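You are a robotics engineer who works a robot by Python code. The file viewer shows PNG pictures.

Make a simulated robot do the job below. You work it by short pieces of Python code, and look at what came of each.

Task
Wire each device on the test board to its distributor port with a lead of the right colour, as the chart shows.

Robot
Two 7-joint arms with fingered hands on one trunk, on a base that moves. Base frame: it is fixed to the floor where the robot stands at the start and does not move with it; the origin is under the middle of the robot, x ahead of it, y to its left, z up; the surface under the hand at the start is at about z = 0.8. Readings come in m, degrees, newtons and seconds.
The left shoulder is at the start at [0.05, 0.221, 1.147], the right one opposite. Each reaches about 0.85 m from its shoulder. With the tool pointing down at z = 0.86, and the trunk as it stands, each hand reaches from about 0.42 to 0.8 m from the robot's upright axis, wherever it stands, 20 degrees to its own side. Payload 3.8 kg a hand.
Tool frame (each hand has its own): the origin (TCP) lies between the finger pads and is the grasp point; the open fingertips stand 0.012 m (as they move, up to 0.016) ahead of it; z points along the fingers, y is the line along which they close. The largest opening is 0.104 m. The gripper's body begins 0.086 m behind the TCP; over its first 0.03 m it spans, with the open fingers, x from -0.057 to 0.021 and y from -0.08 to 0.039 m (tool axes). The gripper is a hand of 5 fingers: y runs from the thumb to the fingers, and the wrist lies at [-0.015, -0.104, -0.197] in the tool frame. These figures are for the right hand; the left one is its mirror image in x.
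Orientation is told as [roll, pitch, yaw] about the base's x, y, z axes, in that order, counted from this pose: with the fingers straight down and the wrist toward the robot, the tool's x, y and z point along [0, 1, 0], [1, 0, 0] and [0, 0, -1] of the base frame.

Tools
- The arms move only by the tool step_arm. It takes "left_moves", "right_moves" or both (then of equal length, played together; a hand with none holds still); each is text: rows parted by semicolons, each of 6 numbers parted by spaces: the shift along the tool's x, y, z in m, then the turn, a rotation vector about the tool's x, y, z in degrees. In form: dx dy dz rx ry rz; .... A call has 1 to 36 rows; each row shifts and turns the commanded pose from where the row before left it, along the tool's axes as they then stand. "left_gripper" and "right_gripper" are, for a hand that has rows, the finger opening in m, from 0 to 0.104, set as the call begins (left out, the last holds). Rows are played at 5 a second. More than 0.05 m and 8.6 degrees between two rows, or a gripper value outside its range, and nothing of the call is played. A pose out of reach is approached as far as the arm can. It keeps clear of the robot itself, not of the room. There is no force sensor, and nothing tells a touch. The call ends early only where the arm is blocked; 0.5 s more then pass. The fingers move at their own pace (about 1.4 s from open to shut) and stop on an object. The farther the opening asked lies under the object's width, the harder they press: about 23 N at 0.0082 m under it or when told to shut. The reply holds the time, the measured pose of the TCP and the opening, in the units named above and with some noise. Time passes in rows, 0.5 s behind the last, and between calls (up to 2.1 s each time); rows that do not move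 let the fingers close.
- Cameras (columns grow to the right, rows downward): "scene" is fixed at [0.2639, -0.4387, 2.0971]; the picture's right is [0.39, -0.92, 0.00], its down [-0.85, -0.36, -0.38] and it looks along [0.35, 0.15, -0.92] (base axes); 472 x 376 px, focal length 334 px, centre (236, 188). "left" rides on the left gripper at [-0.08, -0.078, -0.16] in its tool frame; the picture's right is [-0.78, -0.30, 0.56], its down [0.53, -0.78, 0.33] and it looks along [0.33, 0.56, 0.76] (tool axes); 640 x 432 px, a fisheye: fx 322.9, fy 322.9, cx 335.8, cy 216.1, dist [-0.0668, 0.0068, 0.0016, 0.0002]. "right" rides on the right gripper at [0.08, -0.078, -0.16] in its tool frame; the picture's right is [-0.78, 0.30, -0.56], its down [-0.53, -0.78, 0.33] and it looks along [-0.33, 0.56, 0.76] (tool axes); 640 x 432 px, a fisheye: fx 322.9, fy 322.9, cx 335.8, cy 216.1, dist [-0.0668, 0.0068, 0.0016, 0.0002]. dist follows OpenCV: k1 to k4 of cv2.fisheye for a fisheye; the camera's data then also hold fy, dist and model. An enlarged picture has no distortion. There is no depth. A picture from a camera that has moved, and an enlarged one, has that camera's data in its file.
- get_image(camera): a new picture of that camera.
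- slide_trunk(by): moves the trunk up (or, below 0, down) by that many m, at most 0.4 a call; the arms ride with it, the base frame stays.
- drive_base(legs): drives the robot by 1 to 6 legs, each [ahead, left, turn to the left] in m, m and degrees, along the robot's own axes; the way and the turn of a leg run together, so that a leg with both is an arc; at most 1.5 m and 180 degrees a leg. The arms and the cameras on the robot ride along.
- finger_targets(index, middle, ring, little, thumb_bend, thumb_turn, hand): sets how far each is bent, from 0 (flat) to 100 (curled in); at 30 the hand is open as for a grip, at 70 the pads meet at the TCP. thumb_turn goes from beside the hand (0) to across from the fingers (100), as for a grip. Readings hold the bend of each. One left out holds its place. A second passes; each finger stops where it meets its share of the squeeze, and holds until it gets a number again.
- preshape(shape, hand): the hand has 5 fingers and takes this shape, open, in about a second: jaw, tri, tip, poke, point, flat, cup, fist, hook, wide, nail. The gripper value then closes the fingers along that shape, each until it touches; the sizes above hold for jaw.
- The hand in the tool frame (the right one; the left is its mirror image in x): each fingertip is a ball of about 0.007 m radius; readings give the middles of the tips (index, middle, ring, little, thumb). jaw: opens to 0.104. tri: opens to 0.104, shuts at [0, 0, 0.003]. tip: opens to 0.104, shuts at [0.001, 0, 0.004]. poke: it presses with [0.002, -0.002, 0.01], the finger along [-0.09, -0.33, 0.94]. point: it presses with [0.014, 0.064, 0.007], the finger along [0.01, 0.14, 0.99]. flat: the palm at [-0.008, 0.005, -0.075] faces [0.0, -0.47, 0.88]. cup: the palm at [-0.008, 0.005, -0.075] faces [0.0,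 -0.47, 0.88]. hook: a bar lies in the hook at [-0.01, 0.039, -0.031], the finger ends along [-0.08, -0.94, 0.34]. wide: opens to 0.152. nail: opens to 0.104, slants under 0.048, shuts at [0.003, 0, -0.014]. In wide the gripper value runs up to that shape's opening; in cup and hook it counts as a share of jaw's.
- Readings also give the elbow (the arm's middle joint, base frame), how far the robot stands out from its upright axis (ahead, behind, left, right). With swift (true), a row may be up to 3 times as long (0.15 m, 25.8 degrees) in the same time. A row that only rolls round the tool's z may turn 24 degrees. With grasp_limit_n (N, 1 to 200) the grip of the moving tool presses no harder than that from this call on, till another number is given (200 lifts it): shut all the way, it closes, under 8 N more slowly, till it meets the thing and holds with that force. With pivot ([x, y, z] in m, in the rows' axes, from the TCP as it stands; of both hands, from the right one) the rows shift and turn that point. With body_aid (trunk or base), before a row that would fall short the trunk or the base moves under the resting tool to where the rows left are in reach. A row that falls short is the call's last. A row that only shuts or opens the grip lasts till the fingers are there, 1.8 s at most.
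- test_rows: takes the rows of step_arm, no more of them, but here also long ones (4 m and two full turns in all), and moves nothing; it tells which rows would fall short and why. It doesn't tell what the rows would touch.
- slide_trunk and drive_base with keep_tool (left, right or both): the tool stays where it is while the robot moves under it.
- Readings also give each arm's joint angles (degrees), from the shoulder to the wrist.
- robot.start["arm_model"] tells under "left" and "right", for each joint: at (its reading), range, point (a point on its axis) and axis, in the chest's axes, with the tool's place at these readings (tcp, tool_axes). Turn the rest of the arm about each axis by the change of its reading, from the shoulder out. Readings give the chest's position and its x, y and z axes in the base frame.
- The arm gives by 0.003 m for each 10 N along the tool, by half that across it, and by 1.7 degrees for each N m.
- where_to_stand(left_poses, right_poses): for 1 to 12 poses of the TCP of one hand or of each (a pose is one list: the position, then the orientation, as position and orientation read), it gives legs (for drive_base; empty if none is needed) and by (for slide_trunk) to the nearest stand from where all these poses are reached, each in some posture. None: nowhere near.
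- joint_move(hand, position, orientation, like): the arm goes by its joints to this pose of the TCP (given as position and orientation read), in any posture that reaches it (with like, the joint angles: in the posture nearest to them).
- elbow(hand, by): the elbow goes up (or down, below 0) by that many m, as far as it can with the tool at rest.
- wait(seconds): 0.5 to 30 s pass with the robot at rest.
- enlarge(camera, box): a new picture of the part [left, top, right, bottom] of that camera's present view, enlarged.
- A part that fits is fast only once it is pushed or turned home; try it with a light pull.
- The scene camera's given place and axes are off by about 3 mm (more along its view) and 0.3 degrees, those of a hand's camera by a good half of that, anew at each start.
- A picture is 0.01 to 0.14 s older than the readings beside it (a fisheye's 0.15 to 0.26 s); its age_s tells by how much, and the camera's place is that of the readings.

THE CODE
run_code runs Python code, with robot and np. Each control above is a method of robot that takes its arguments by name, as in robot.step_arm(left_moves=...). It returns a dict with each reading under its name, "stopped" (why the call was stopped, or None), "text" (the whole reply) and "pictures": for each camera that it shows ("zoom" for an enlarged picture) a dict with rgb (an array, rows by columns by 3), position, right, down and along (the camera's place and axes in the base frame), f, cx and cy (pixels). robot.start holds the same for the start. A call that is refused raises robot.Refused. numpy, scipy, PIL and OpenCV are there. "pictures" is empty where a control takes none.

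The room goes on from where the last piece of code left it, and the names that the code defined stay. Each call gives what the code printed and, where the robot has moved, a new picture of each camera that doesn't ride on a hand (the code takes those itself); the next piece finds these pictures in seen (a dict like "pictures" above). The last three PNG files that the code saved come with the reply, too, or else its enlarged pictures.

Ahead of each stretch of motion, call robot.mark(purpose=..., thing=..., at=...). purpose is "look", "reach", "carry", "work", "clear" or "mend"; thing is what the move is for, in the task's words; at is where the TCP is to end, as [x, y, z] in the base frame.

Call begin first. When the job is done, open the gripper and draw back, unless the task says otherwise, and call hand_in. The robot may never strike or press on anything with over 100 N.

Request:
begin()

```text
The code runs in /workdir/runs/start0.
clock: 0.0
left_position: [0.5119, 0.1852, 1.3593]
left_orientation: [0.0, 0.1, 0.0]
left_opening: 0.1033
left_shape: jaw
left_bend: [30.0, 30.0, 30.0, 30.0, 30.0, 97.0]
left_fingertips: [[-0.0057, 0.0585, 0.0033], [0.0112, 0.0594, 0.0037], [0.0274, 0.0603, 0.001], [0.0426, 0.0573, -0.0192], [0.0006, -0.0586, 0.0021]]
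left_joint angles: [127.5, 29.7, -56.2, 69.6, 71.9, -115.2, 33.8]
left_elbow: [0.2732, 0.3445, 1.2932]
right_position: [0.519, -0.278, 1.3603]
right_orientation: [0.0, 0.0, 0.0]
right_opening: 0.1037
right_shape: jaw
right_bend: [30.0, 30.0, 30.0, 30.0, 30.0, 97.0]
right_fingertips: [[0.0054, 0.0586, 0.0033], [-0.011, 0.0591, 0.0046], [-0.0286, 0.0591, -0.0005], [-0.0429, 0.0567, -0.0193], [-0.0006, -0.0592, 0.0018]]
right_joint angles: [126.4, 36.8, -52.8, 65.3, 68.6, -115.2, 21.3]
right_elbow: [0.2612, -0.3801, 1.2768]
trunk travel left (down, up): [-0.225, 0.231]
robot x, y, heading: [-0.002, -0.0014, -0.2]
stands out: [0.595, 0.316, 0.423, 0.453]
chest position: [0.0118, 0.0005, 1.152]
chest axes: [[0.99, 0.0, -0.1411], [0.0, 1.0, 0.0], [0.1411, 0.0, 0.99]]
at 0 s; pictures: scene
```

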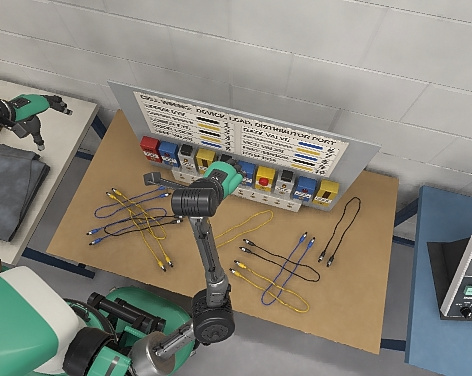

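```python
import numpy as np
from PIL import Image
print(robot.start.keys())
for k,v in robot.start.items():
    if k not in('pictures','text'): print(k,v)
def save(p,name): Image.fromarray(np.asarray(p['rgb']).astype(np.uint8)).save(name)
r=robot.enlarge(camera='scene',box=[110,75,250,185]);p=r['pictures']['zoom'];save(p,'a.png');print({k:v for k,v in p.items() if k!='rgb'},p['rgb'].shape)
r=robot.enlarge(camera='scene',box=[230,105,370,215]);p=r['pictures']['zoom'];save(p,'b.png')
r=robot.enlarge(camera='scene',box=[60,140,400,340]);p=r['pictures']['zoom'];save(p,'c.png')
```

```text
dict_keys(['stopped', 'text', 'clock', 'left_position', 'left_orientation', 'left_opening', 'left_shape', 'left_bend', 'left_fingertips', 'left_joint angles', 'left_elbow', 'right_position', 'right_orientation', 'right_opening', 'right_shape', 'right_bend', 'right_fingertips', 'right_joint angles', 'right_elbow', 'trunk travel left (down, up)', 'robot x, y, heading', 'stands out', 'chest position', 'chest axes', 'pictures', 'arm_model'])
stopped None
clock 0.0
left_position [0.5119, 0.1852, 1.3593]
left_orientation [0.0, 0.1, 0.0]
left_opening 0.1033
left_shape jaw
left_bend [30.0, 30.0, 30.0, 30.0, 30.0, 97.0]
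left_fingertips [[-0.0057, 0.0585, 0.0033], [0.0112, 0.0594, 0.0037], [0.0274, 0.0603, 0.001], [0.0426, 0.0573, -0.0192], [0.0006, -0.0586, 0.0021]]
left_joint angles [127.5, 29.7, -56.2, 69.6, 71.9, -115.2, 33.8]
left_elbow [0.2732, 0.3445, 1.2932]
right_position [0.519, -0.278, 1.3603]
right_orientation [0.0, 0.0, 0.0]
right_opening 0.1037
right_shape jaw
right_bend [30.0, 30.0, 30.0, 30.0, 30.0, 97.0]
right_fingertips [[0.0054, 0.0586, 0.0033], [-0.011, 0.0591, 0.0046], [-0.0286, 0.0591, -0.0005], [-0.0429, 0.0567, -0.0193], [-0.0006, -0.0592, 0.0018]]
right_joint angles [126.4, 36.8, -52.8, 65.3, 68.6, -115.2, 21.3]
right_elbow [0.2612, -0.3801, 1.2768]
trunk travel left (down, up) [-0.225, 0.231]
robot x, y, heading [-0.002, -0.0014, -0.2]
stands out [0.595, 0.316, 0.423, 0.453]
chest position [0.0118, 0.0005, 1.152]
chest axes [[0.99, 0.0, -0.1411], [0.0, 1.0, 0.0], [0.1411, 0.0, 0.99]]
arm_model {'left': {'at': [127.47, 29.66, -56.21, 69.56, 71.89, -115.17, 33.84], 'range': [[-66.0, 170.0], [-23.0, 147.0], [-147.0, 147.0], [2.0, 144.0], [-164.0, 164.0], [-115.0, 115.0], [-172.0, 172.0]], 'point': [[0.0396, 0.1521, 0.0002], [0.0396, 0.2211, 0.0002], [0.1, 0.2645, 0.0466], [0.2406, 0.3443, 0.1751], [0.2839, 0.3125, 0.27], [0.3351, 0.2002, 0.4558], [0.3741, 0.2002, 0.4169]], 'axis': [[0.0, -1.0, 0.0], [-0.6086, 0.0, 0.7935], [-0.6895, -0.4948, -0.5289], [0.7242, -0.4833, -0.4919], [-0.2294, 0.5039, -0.8327], [-0.393, -0.8307, -0.3944], [-0.7084, 0.0, 0.7058]], 'slides': [False, False, False, False, False, False, False], 'tcp': [0.4663, 0.1852, 0.2752], 'tool_axes': [[-0.0001, 1.0, 0.0], [0.99, 0.0001, 0.141], [0.141, 0.0, -0.99]]}, 'right': {'at': [126.35, 36.83, -52.85, 65.25, 68.62, -115.17, 21.28], 'range': [[-66.0, 170.0], [-23.0, 147.0], [-147.0, 147.0], [2.0, 144.0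], [-164.0, 164.0], [-115.0, 115.0], [-172.0, 172.0]], 'point': [[0.0396, -0.1521, 0.0002], [0.0396, -0.2211, 0.0002], [0.0961, -0.2736, 0.0418], [0.2286, -0.3773, 0.1616], [0.2765, -0.3668, 0.259], [0.342, -0.2935, 0.4592], [0.381, -0.2935, 0.4204]], 'axis': [[0.0, -1.0, 0.0], [0.593, 0.0, -0.8052], [0.6445, -0.5995, 0.4747], [-0.7642, -0.4834, 0.4271], [0.294, 0.3284, 0.8976], [0.2561, -0.9318, 0.2571], [0.7085, 0.0, -0.7057]], 'slides': [False, False, False, False, False, False, False], 'tcp': [0.4733, -0.2785, 0.2787], 'tool_axes': [[0.0001, 1.0, 0.0001], [0.99, -0.0001, 0.1411], [0.1411, 0.0, -0.99]]}}
{'position': array([ 0.2639, -0.4387,  2.0971]), 'right': array([ 0.3906, -0.9206,  0.    ]), 'down': array([-0.8515, -0.3613, -0.3801]), 'along': array([ 0.3499,  0.1485, -0.9249]), 'f': 1126.7, 'cx': 424.8, 'cy': 383.5, 'age_s': 0.075} (376, 472, 3)
at 0 s; pictures: a.png, b.png, c.png
```

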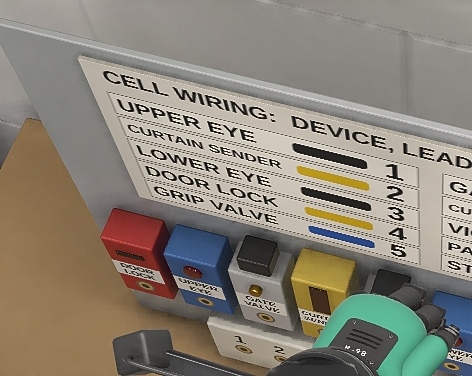

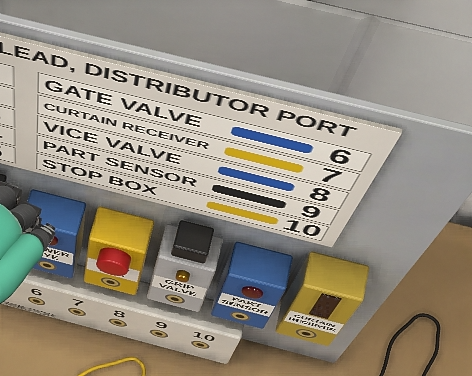

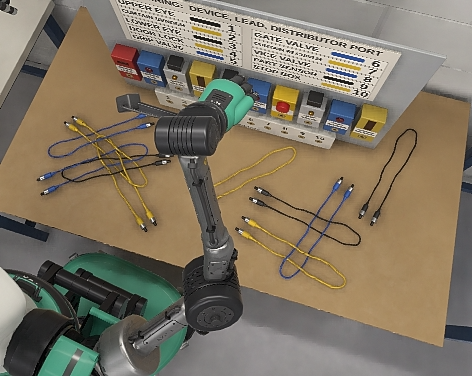

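```python
P0={}
for c in ['left','right','scene']:
    r=robot.get_image(camera=c);p=r['pictures'][c];P0[c]=p;save(p,c+'.png');print({k:v for k,v in p.items() if k!='rgb'},p['rgb'].shape)
```

```text
{'position': array([0.4346, 0.1054, 1.5179]), 'right': array([-0.2955, -0.7771, -0.5557]), 'down': array([-0.7783,  0.5332, -0.3316]), 'along': array([ 0.554 ,  0.3344, -0.7623]), 'f': 322.9, 'cx': 335.8, 'cy': 216.1, 'fy': 322.9, 'dist': array([-0.0668,  0.0068,  0.0016,  0.0002]), 'model': 'fisheye', 'age_s': 0.208} (432, 640, 3)
{'position': array([ 0.4411, -0.1982,  1.5221]), 'right': array([ 0.2959, -0.7761,  0.5568]), 'down': array([-0.7778, -0.5342, -0.3313]), 'along': array([ 0.5546, -0.3351, -0.7616]), 'f': 322.9, 'cx': 335.8, 'cy': 216.1, 'fy': 322.9, 'dist': array([-0.0668,  0.0068,  0.0016,  0.0002]), 'model': 'fisheye', 'age_s': 0.23} (432, 640, 3)
{'position': array([ 0.2639, -0.4387,  2.0971]), 'right': array([ 0.3906, -0.9206,  0.    ]), 'down': array([-0.8515, -0.3613, -0.3801]), 'along': array([ 0.3499,  0.1485, -0.9249]), 'f': 334.2, 'cx': 236.0, 'cy': 188.0, 'age_s': 0.075} (376, 472, 3)
at 0 s; pictures: left.png, right.png, scene.png
```

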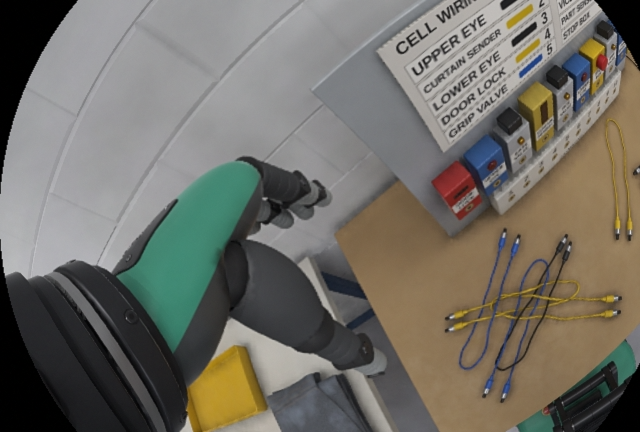

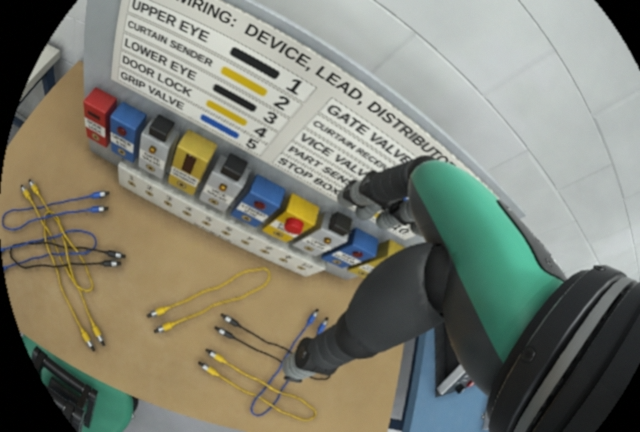

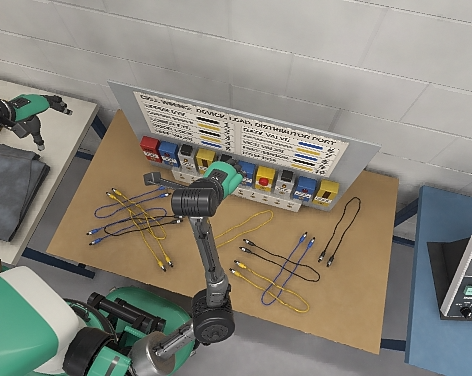

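```python
Z={}
def zoom(cam,box,name,up=2):
    r=robot.enlarge(camera=cam,box=box);p=r['pictures']['zoom'];Z[name]=p
    im=Image.fromarray(p['rgb']); 
    if up!=1: im=im.resize((int(im.width*up),int(im.height*up)),Image.LANCZOS)
    im.save(name+'.png');print(name,{k:np.round(v,4) if k!='model' else v for k,v in p.items() if k!='rgb'},p['rgb'].shape);return p
zoom('right',[70,80,260,230],'r1');zoom('right',[210,150,400,300],'r2');zoom('left',[420,40,630,240],'l1');
```

```text
r1 {'position': array([ 0.4411, -0.1982,  1.5221]), 'right': array([ 0.2959, -0.7761,  0.5568]), 'down': array([-0.7778, -0.5342, -0.3313]), 'along': array([ 0.5546, -0.3351, -0.7616]), 'f': np.float64(589.0), 'cx': np.float64(781.4), 'cy': np.float64(502.0), 'age_s': np.float64(0.23)} (640, 640, 3)
r2 {'position': array([ 0.4411, -0.1982,  1.5221]), 'right': array([ 0.2959, -0.7761,  0.5568]), 'down': array([-0.7778, -0.5342, -0.3313]), 'along': array([ 0.5546, -0.3351, -0.7616]), 'f': np.float64(1006.7), 'cx': np.float64(430.7), 'cy': np.float64(288.1), 'age_s': np.float64(0.23)} (640, 640, 3)
l1 {'position': array([0.4346, 0.1054, 1.5179]), 'right': array([-0.2955, -0.7771, -0.5557]), 'down': array([-0.7783,  0.5332, -0.3316]), 'along': array([ 0.554 ,  0.3344, -0.7623]), 'f': np.float64(282.9), 'cx': np.float64(33.1), 'cy': np.float64(606.6), 'age_s': np.float64(0.208)} (640, 640, 3)
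at 0 s; pictures: r1.png, r2.png, l1.png
```

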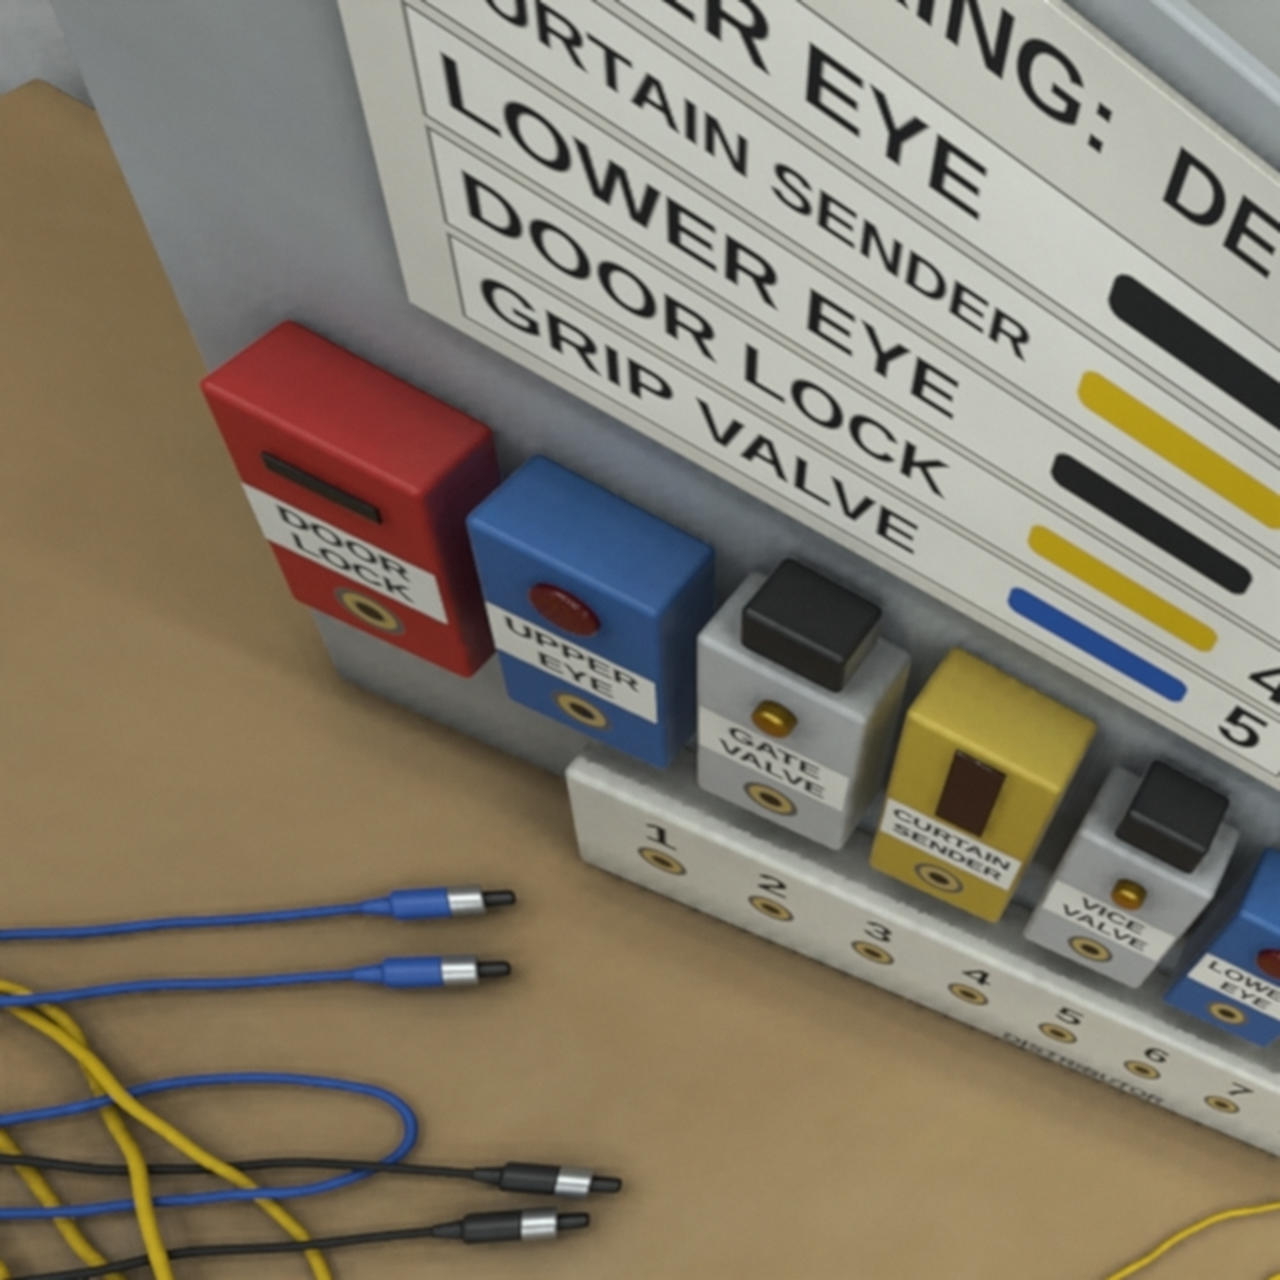

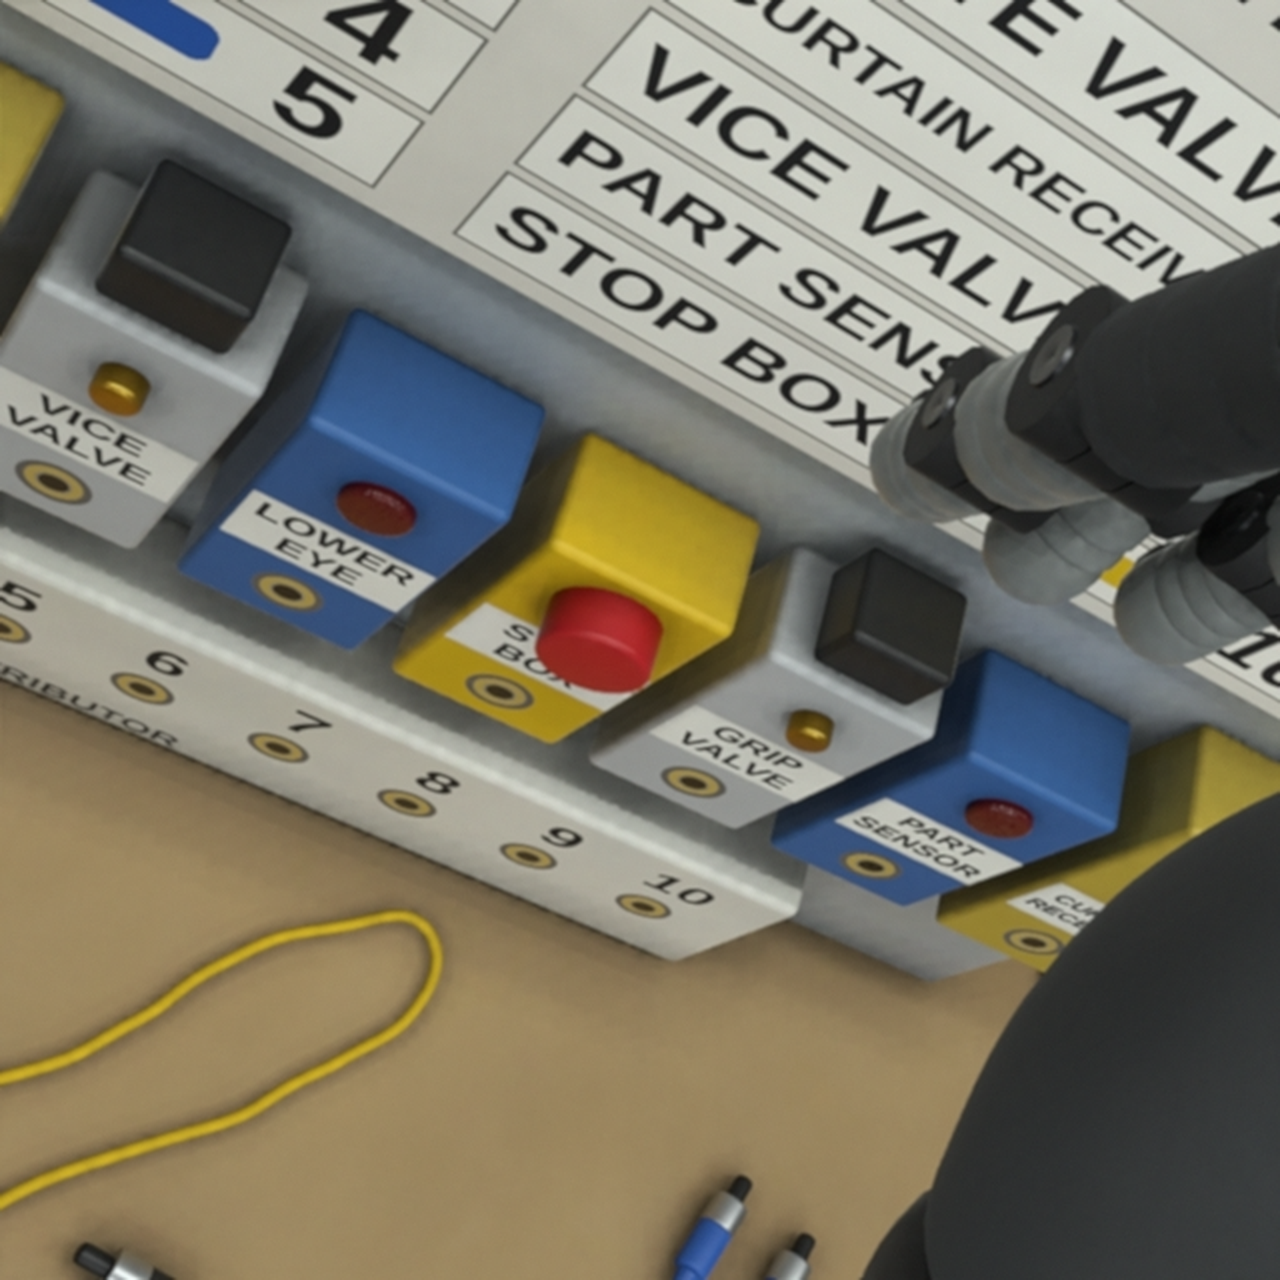

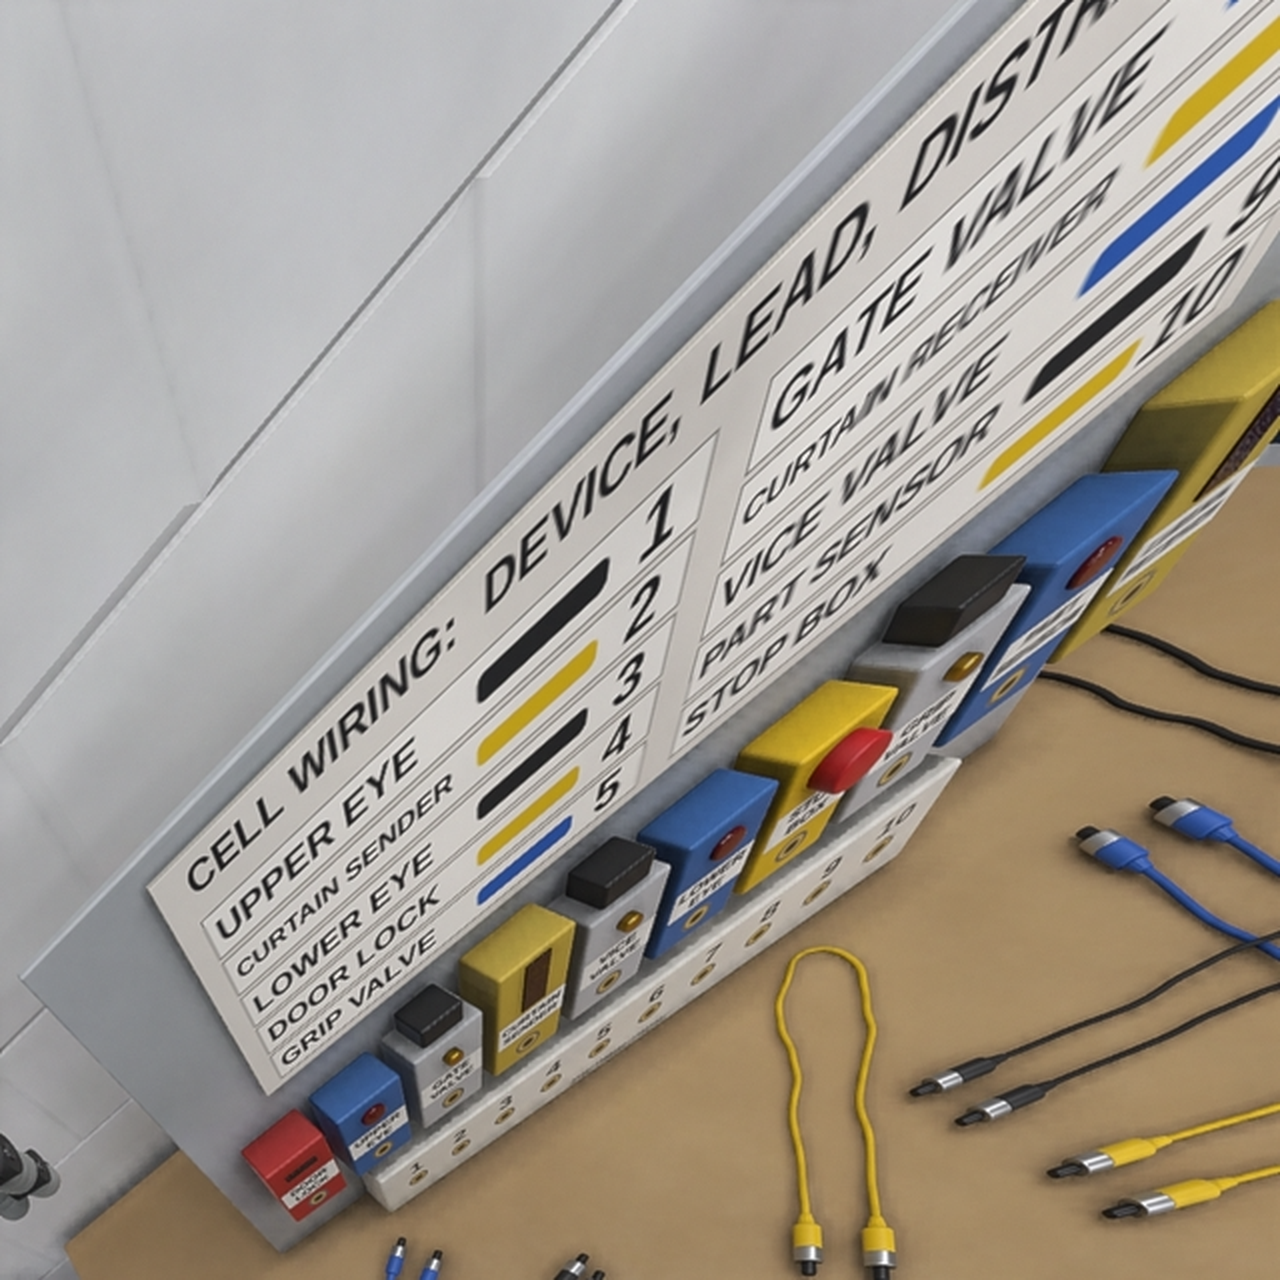

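```python
import time
def ray(p,u,v):
    x=(u-p['cx'])/p['f'];y=(v-p['cy'])/p.get('fy',p['f'])
    if p.get('model')=='fisheye':
        td=np.hypot(x,y);k=p['dist'];t=td
        for _ in range(20): t=td/(1+k[0]*t**2+k[1]*t**4+k[2]*t**6+k[3]*t**8)
        s=np.tan(t)/td if td>1e-9 else 1;x*=s;y*=s
    d=np.array(p['along'])+x*np.array(p['right'])+y*np.array(p['down']);return np.array(p['position']),d/np.linalg.norm(d)
def proj(p,X):
    d=np.atleast_2d(X)-p['position'];x=d@p['right'];y=d@p['down'];z=d@p['along']
    if p.get('model')=='fisheye':
        r=np.hypot(x,y);t=np.arctan2(r,z);k=p['dist'];td=t*(1+k[0]*t**2+k[1]*t**4+k[2]*t**6+k[3]*t**8);x=x/r*td;y=y/r*td
    else: x=x/z;y=y/z
    return np.squeeze(np.c_[p['cx']+p['f']*x,p['cy']+p['f']*y])
def tri(rs):
    A=np.zeros((3,3));b=np.zeros(3)
    for o,d in rs: M=np.eye(3)-np.outer(d,d);A+=M;b+=M@o
    X=np.linalg.solve(A,b);return X,[np.linalg.norm(np.cross(X-o,d)) for o,d in rs]
def onz(p,u,v,z):
    o,d=ray(p,u,v);return o+d*(z-o[2])/d[2]
np.set_printoptions(precision=4,suppress=True,linewidth=160)
R1={'DOOR':(369,611),'UPPER':(581,710),'GATE':(769,799),'SENDER':(938,878),'VICE':(1089,948),'LOWER':(1226,1014),1:(661,860),2:(770,908),3:(871,952),4:(967,994),5:(1057,1033),6:(1142,1069),7:(1221,1104)}
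R2={'VICE':(53,482),'LOWER':(286,593),'STOP':(499,691),'GRIP':(692,782),'PART':(869,865),'RECV':(1033,942),6:(142,688),7:(278,747),8:(406,803),9:(528,856),10:(643,906)}
L1={'DOOR':(318,1198),'UPPER':(384,1149),'GATE':(453,1097),'SENDER':(528,1042),'VICE':(609,982),'LOWER':(697,917),'STOP':(791,848),'GRIP':(895,771),'PART':(1007,688),'RECV':(1130,597),1:(418,1176),2:(461,1146),3:(505,1114),4:(551,1082),5:(599,1048),6:(650,1012),7:(703,974),8:(758,934),9:(816,893),10:(878,849)}
S0={}
for k in L1:
    rs=[ray(Z['l1'],L1[k][0]/2,L1[k][1]/2)]
    if k in R1: rs.append(ray(Z['r1'],R1[k][0]/2,R1[k][1]/2))
    if k in R2: rs.append(ray(Z['r2'],R2[k][0]/2,R2[k][1]/2))
    X,e=tri(rs);S0[k]=X;print(k,X,np.round(e,4))
zoom('left',[435,215,635,415],'l2');zoom('right',[135,250,335,430],'r3');zoom('right',[0,170,150,360],'r4');
```

```text
DOOR [0.6785 0.0911 0.9642] [0.0013 0.0013]
UPPER [0.687  0.0188 0.9654] [0.0013 0.0013]
GATE [ 0.6969 -0.0526  0.9635] [0.0017 0.0017]
SENDER [ 0.7068 -0.1246  0.961 ] [0.0014 0.0014]
VICE [ 0.716  -0.197   0.9596] [0.0017 0.0008 0.001 ]
LOWER [ 0.7255 -0.2702  0.9577] [0.0019 0.001  0.0009]
STOP [ 0.7367 -0.3439  0.9543] [0.0009 0.0009]
GRIP [ 0.7461 -0.4174  0.9534] [0.0009 0.0009]
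PART [ 0.7567 -0.4921  0.9506] [0.0009 0.0009]
RECV [ 0.768  -0.5688  0.9466] [0.0008 0.0008]
1 [ 0.6916 -0.0077  0.8494] [0.0023 0.0023]
2 [ 0.6976 -0.0579  0.8487] [0.0021 0.0021]
3 [ 0.7038 -0.1076  0.849 ] [0.0024 0.0024]
4 [ 0.7109 -0.1578  0.8456] [0.0021 0.0021]
5 [ 0.718  -0.2082  0.8432] [0.0019 0.0019]
6 [ 0.7242 -0.2589  0.842 ] [0.0021 0.0009 0.0012]
7 [ 0.7307 -0.3095  0.8411] [0.0023 0.0012 0.0011]
8 [ 0.7384 -0.3604  0.8398] [0.002 0.002]
9 [ 0.7459 -0.4123  0.8367] [0.0018 0.0018]
10 [ 0.7524 -0.4634  0.8359] [0.0017 0.0017]
l2 {'position': array([0.4346, 0.1054, 1.5179]), 'right': array([-0.2955, -0.7771, -0.5557]), 'down': array([-0.7783,  0.5332, -0.3316]), 'along': array([ 0.554 ,  0.3344, -0.7623]), 'f': np.float64(297.7), 'cx': np.float64(1.4), 'cy': np.float64(1.4), 'age_s': np.float64(0.208)} (640, 640, 3)
r3 {'position': array([ 0.4411, -0.1982,  1.5221]), 'right': array([ 0.2959, -0.7761,  0.5568]), 'down': array([-0.7778, -0.5342, -0.3313]), 'along': array([ 0.5546, -0.3351, -0.7616]), 'f': np.float64(655.3), 'cx': np.float64(641.6), 'cy': np.float64(-56.5), 'age_s': np.float64(0.23)} (640, 640, 3)
r4 {'position': array([ 0.4411, -0.1982,  1.5221]), 'right': array([ 0.2959, -0.7761,  0.5568]), 'down': array([-0.7778, -0.5342, -0.3313]), 'along': array([ 0.5546, -0.3351, -0.7616]), 'f': np.float64(149.2), 'cx': np.float64(319.8), 'cy': np.float64(319.8), 'age_s': np.float64(0.23)} (640, 640, 3)
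at 0 s; pictures: l2.png, r3.png, r4.png
```

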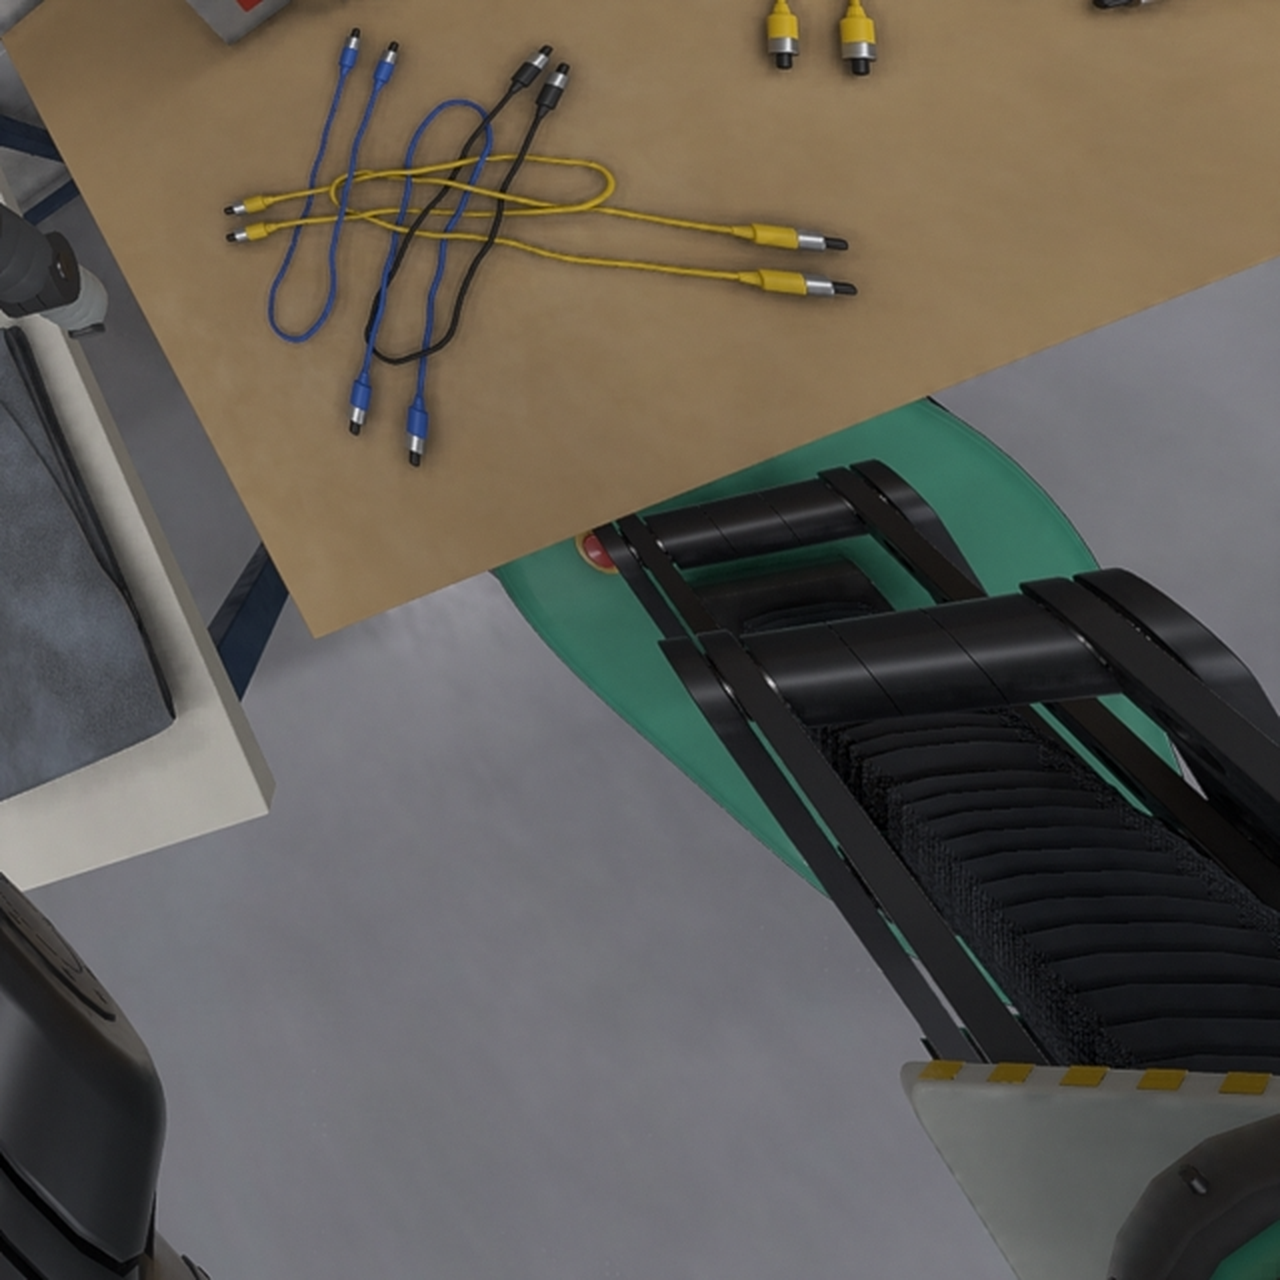

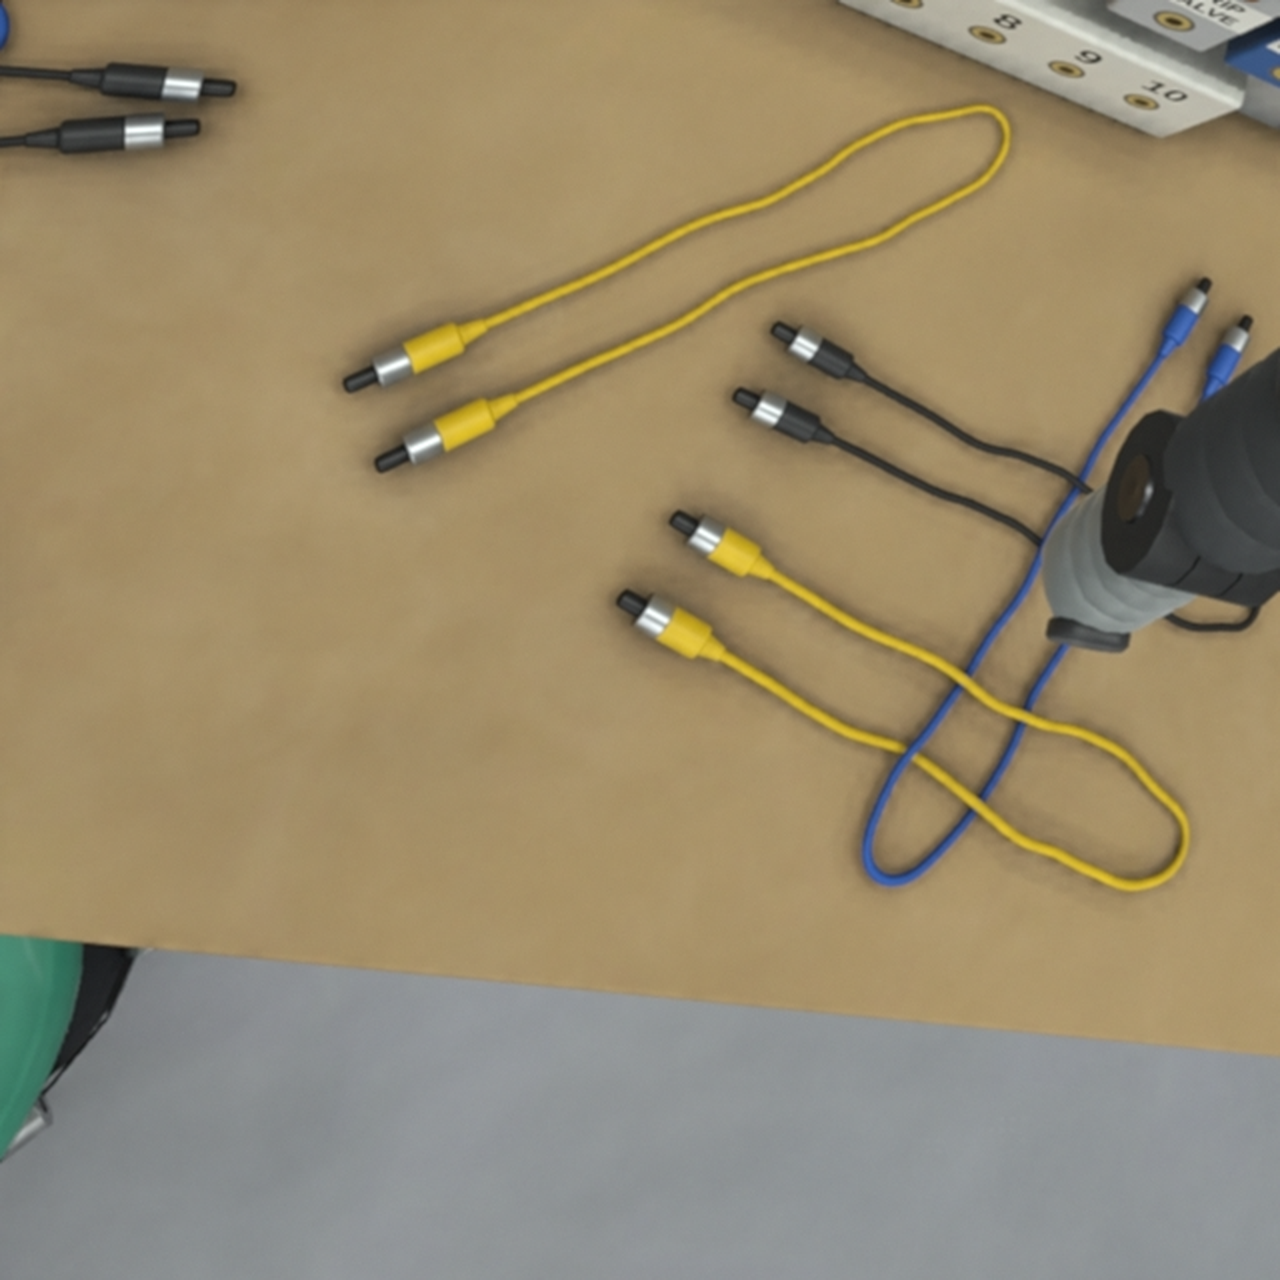

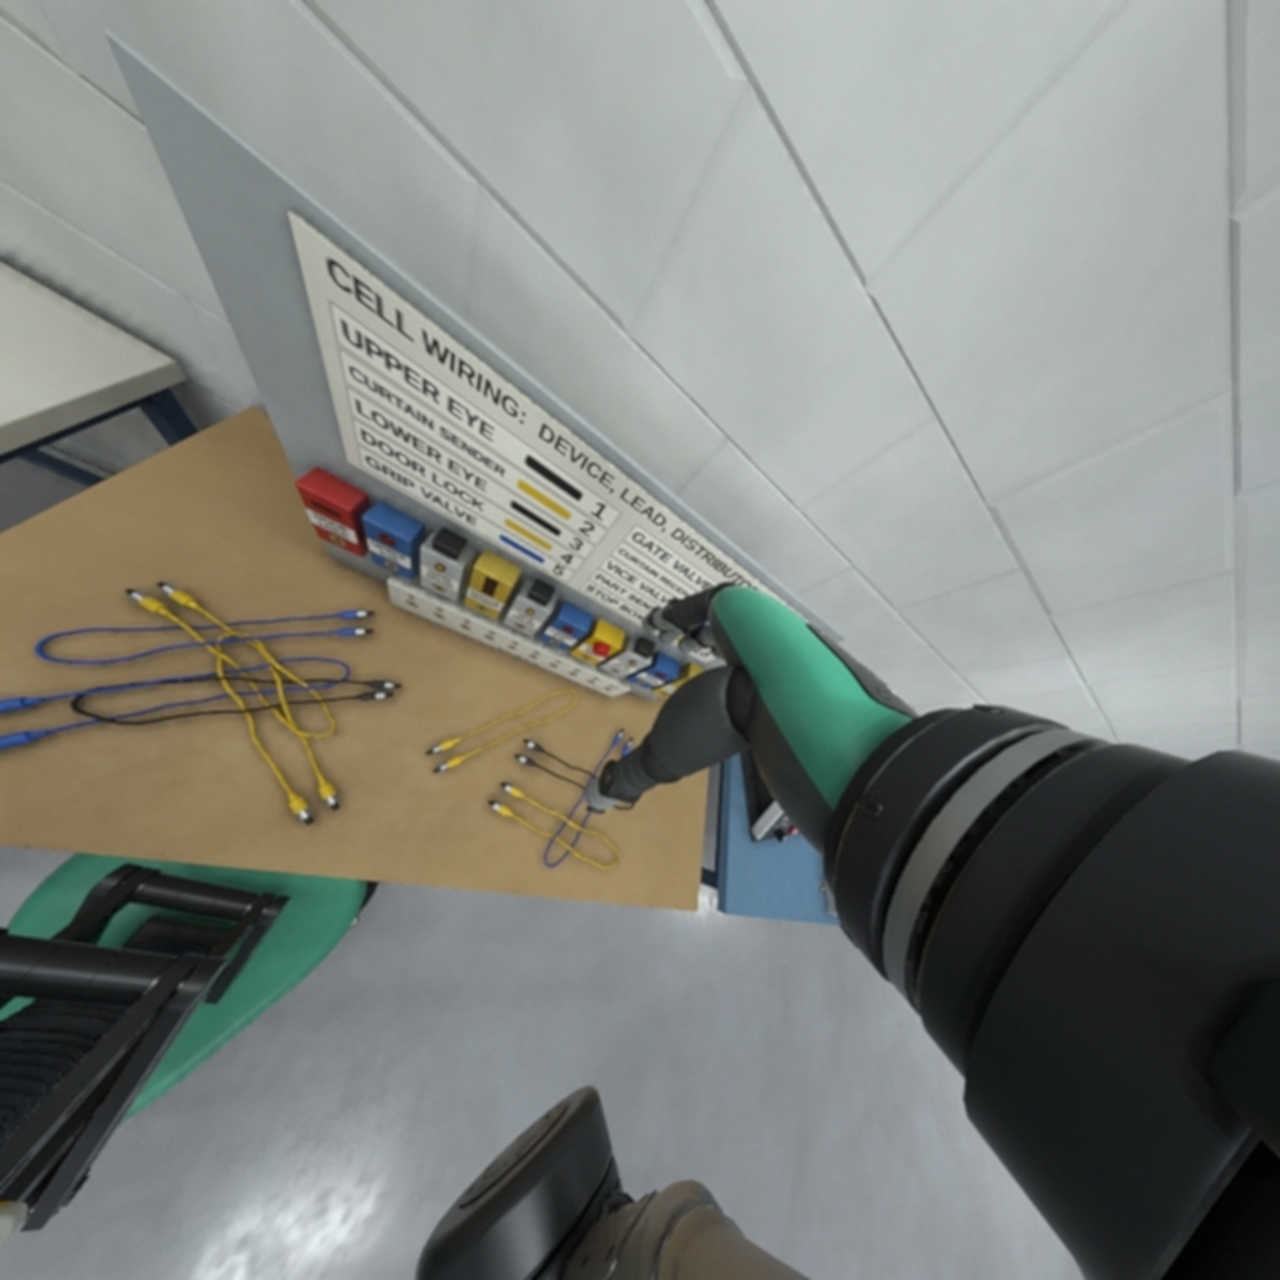

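```python
zoom('scene',[135,130,215,194],'s1',2.5);zoom('scene',[235,160,335,240],'s2',2.5);zoom('scene',[75,175,195,275],'s3',2.5);
```

```text
s1 {'position': array([ 0.2639, -0.4387,  2.0971]), 'right': array([ 0.3906, -0.9206,  0.    ]), 'down': array([-0.8515, -0.3613, -0.3801]), 'along': array([ 0.3499,  0.1485, -0.9249]), 'f': np.float64(1963.4), 'cx': np.float64(594.4), 'cy': np.float64(340.8), 'age_s': np.float64(0.075)} (376, 472, 3)
s2 {'position': array([ 0.2639, -0.4387,  2.0971]), 'right': array([ 0.3906, -0.9206,  0.    ]), 'down': array([-0.8515, -0.3613, -0.3801]), 'along': array([ 0.3499,  0.1485, -0.9249]), 'f': np.float64(1570.7), 'cx': np.float64(5.7), 'cy': np.float64(131.6), 'age_s': np.float64(0.075)} (376, 472, 3)
s3 {'position': array([ 0.2639, -0.4387,  2.0971]), 'right': array([ 0.3906, -0.9206,  0.    ]), 'down': array([-0.8515, -0.3613, -0.3801]), 'along': array([ 0.3499,  0.1485, -0.9249]), 'f': np.float64(1256.6), 'cx': np.float64(615.8), 'cy': np.float64(48.9), 'age_s': np.float64(0.075)} (376, 472, 3)
at 0 s; pictures: s1.png, s2.png, s3.png
```

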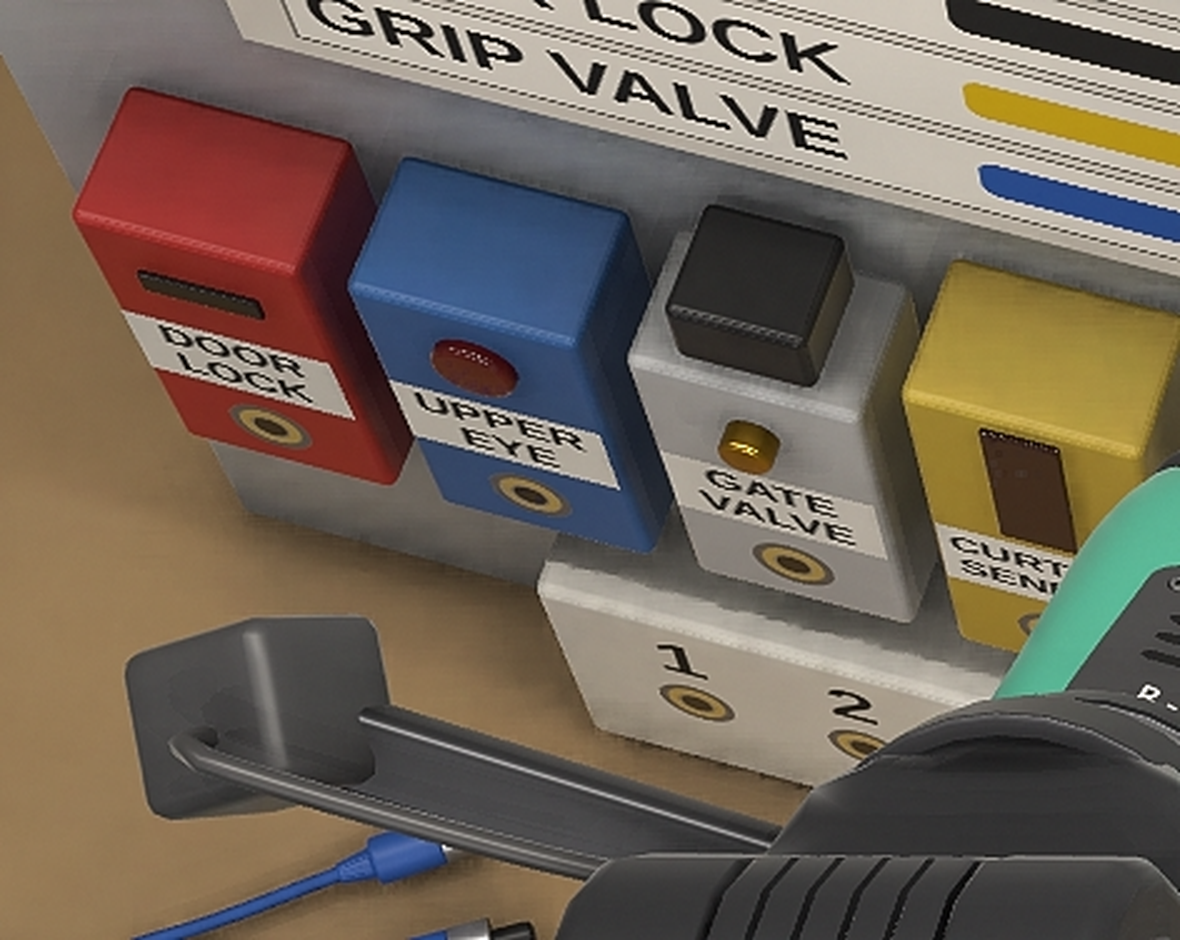

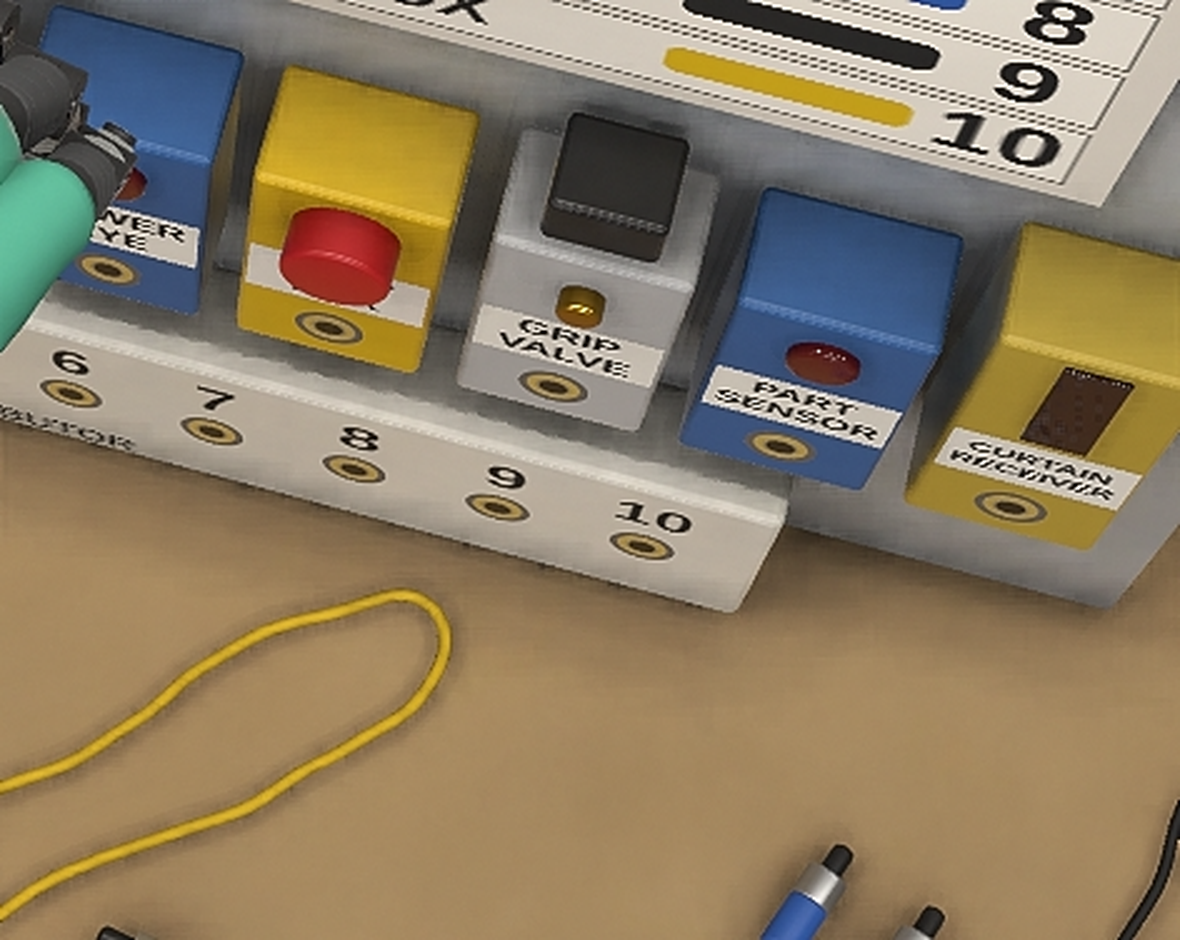

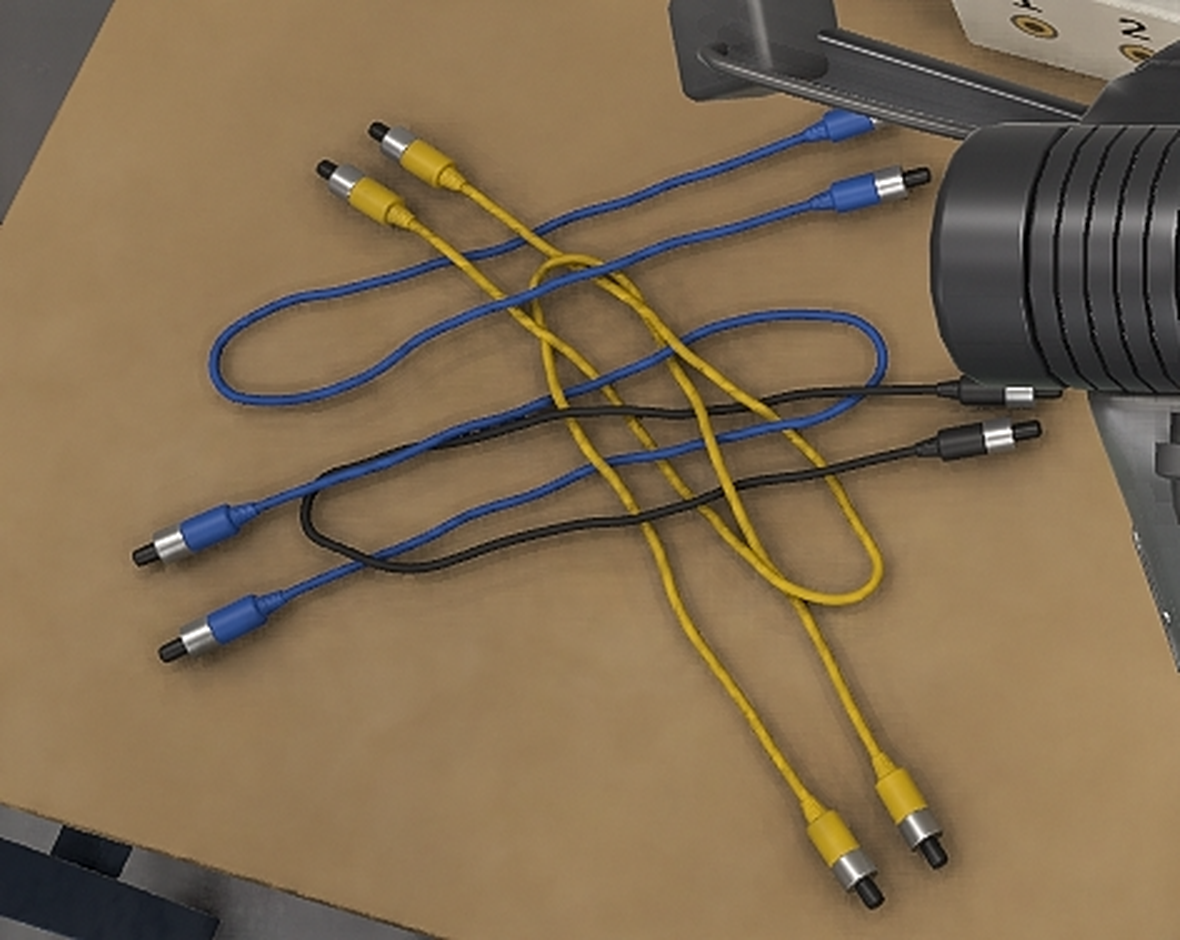

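```python
zoom('scene',[220,190,370,320],'s4',2.5);zoom('left',[435,255,545,385],'l3',2);zoom('left',[510,255,630,335],'l4',2);
```

```text
s4 {'position': array([ 0.2639, -0.4387,  2.0971]), 'right': array([ 0.3906, -0.9206,  0.    ]), 'down': array([-0.8515, -0.3613, -0.3801]), 'along': array([ 0.3499,  0.1485, -0.9249]), 'f': np.float64(966.6), 'cx': np.float64(65.4), 'cy': np.float64(-5.8), 'age_s': np.float64(0.075)} (376, 472, 3)
l3 {'position': array([0.4346, 0.1054, 1.5179]), 'right': array([-0.2955, -0.7771, -0.5557]), 'down': array([-0.7783,  0.5332, -0.3316]), 'along': array([ 0.554 ,  0.3344, -0.7623]), 'f': np.float64(1026.9), 'cx': np.float64(-321.6), 'cy': np.float64(-129.6), 'age_s': np.float64(0.208)} (640, 640, 3)
l4 {'position': array([0.4346, 0.1054, 1.5179]), 'right': array([-0.2955, -0.7771, -0.5557]), 'down': array([-0.7783,  0.5332, -0.3316]), 'along': array([ 0.554 ,  0.3344, -0.7623]), 'f': np.float64(644.7), 'cx': np.float64(-398.5), 'cy': np.float64(65.5), 'age_s': np.float64(0.208)} (640, 640, 3)
at 0 s; pictures: s4.png, l3.png, l4.png
```

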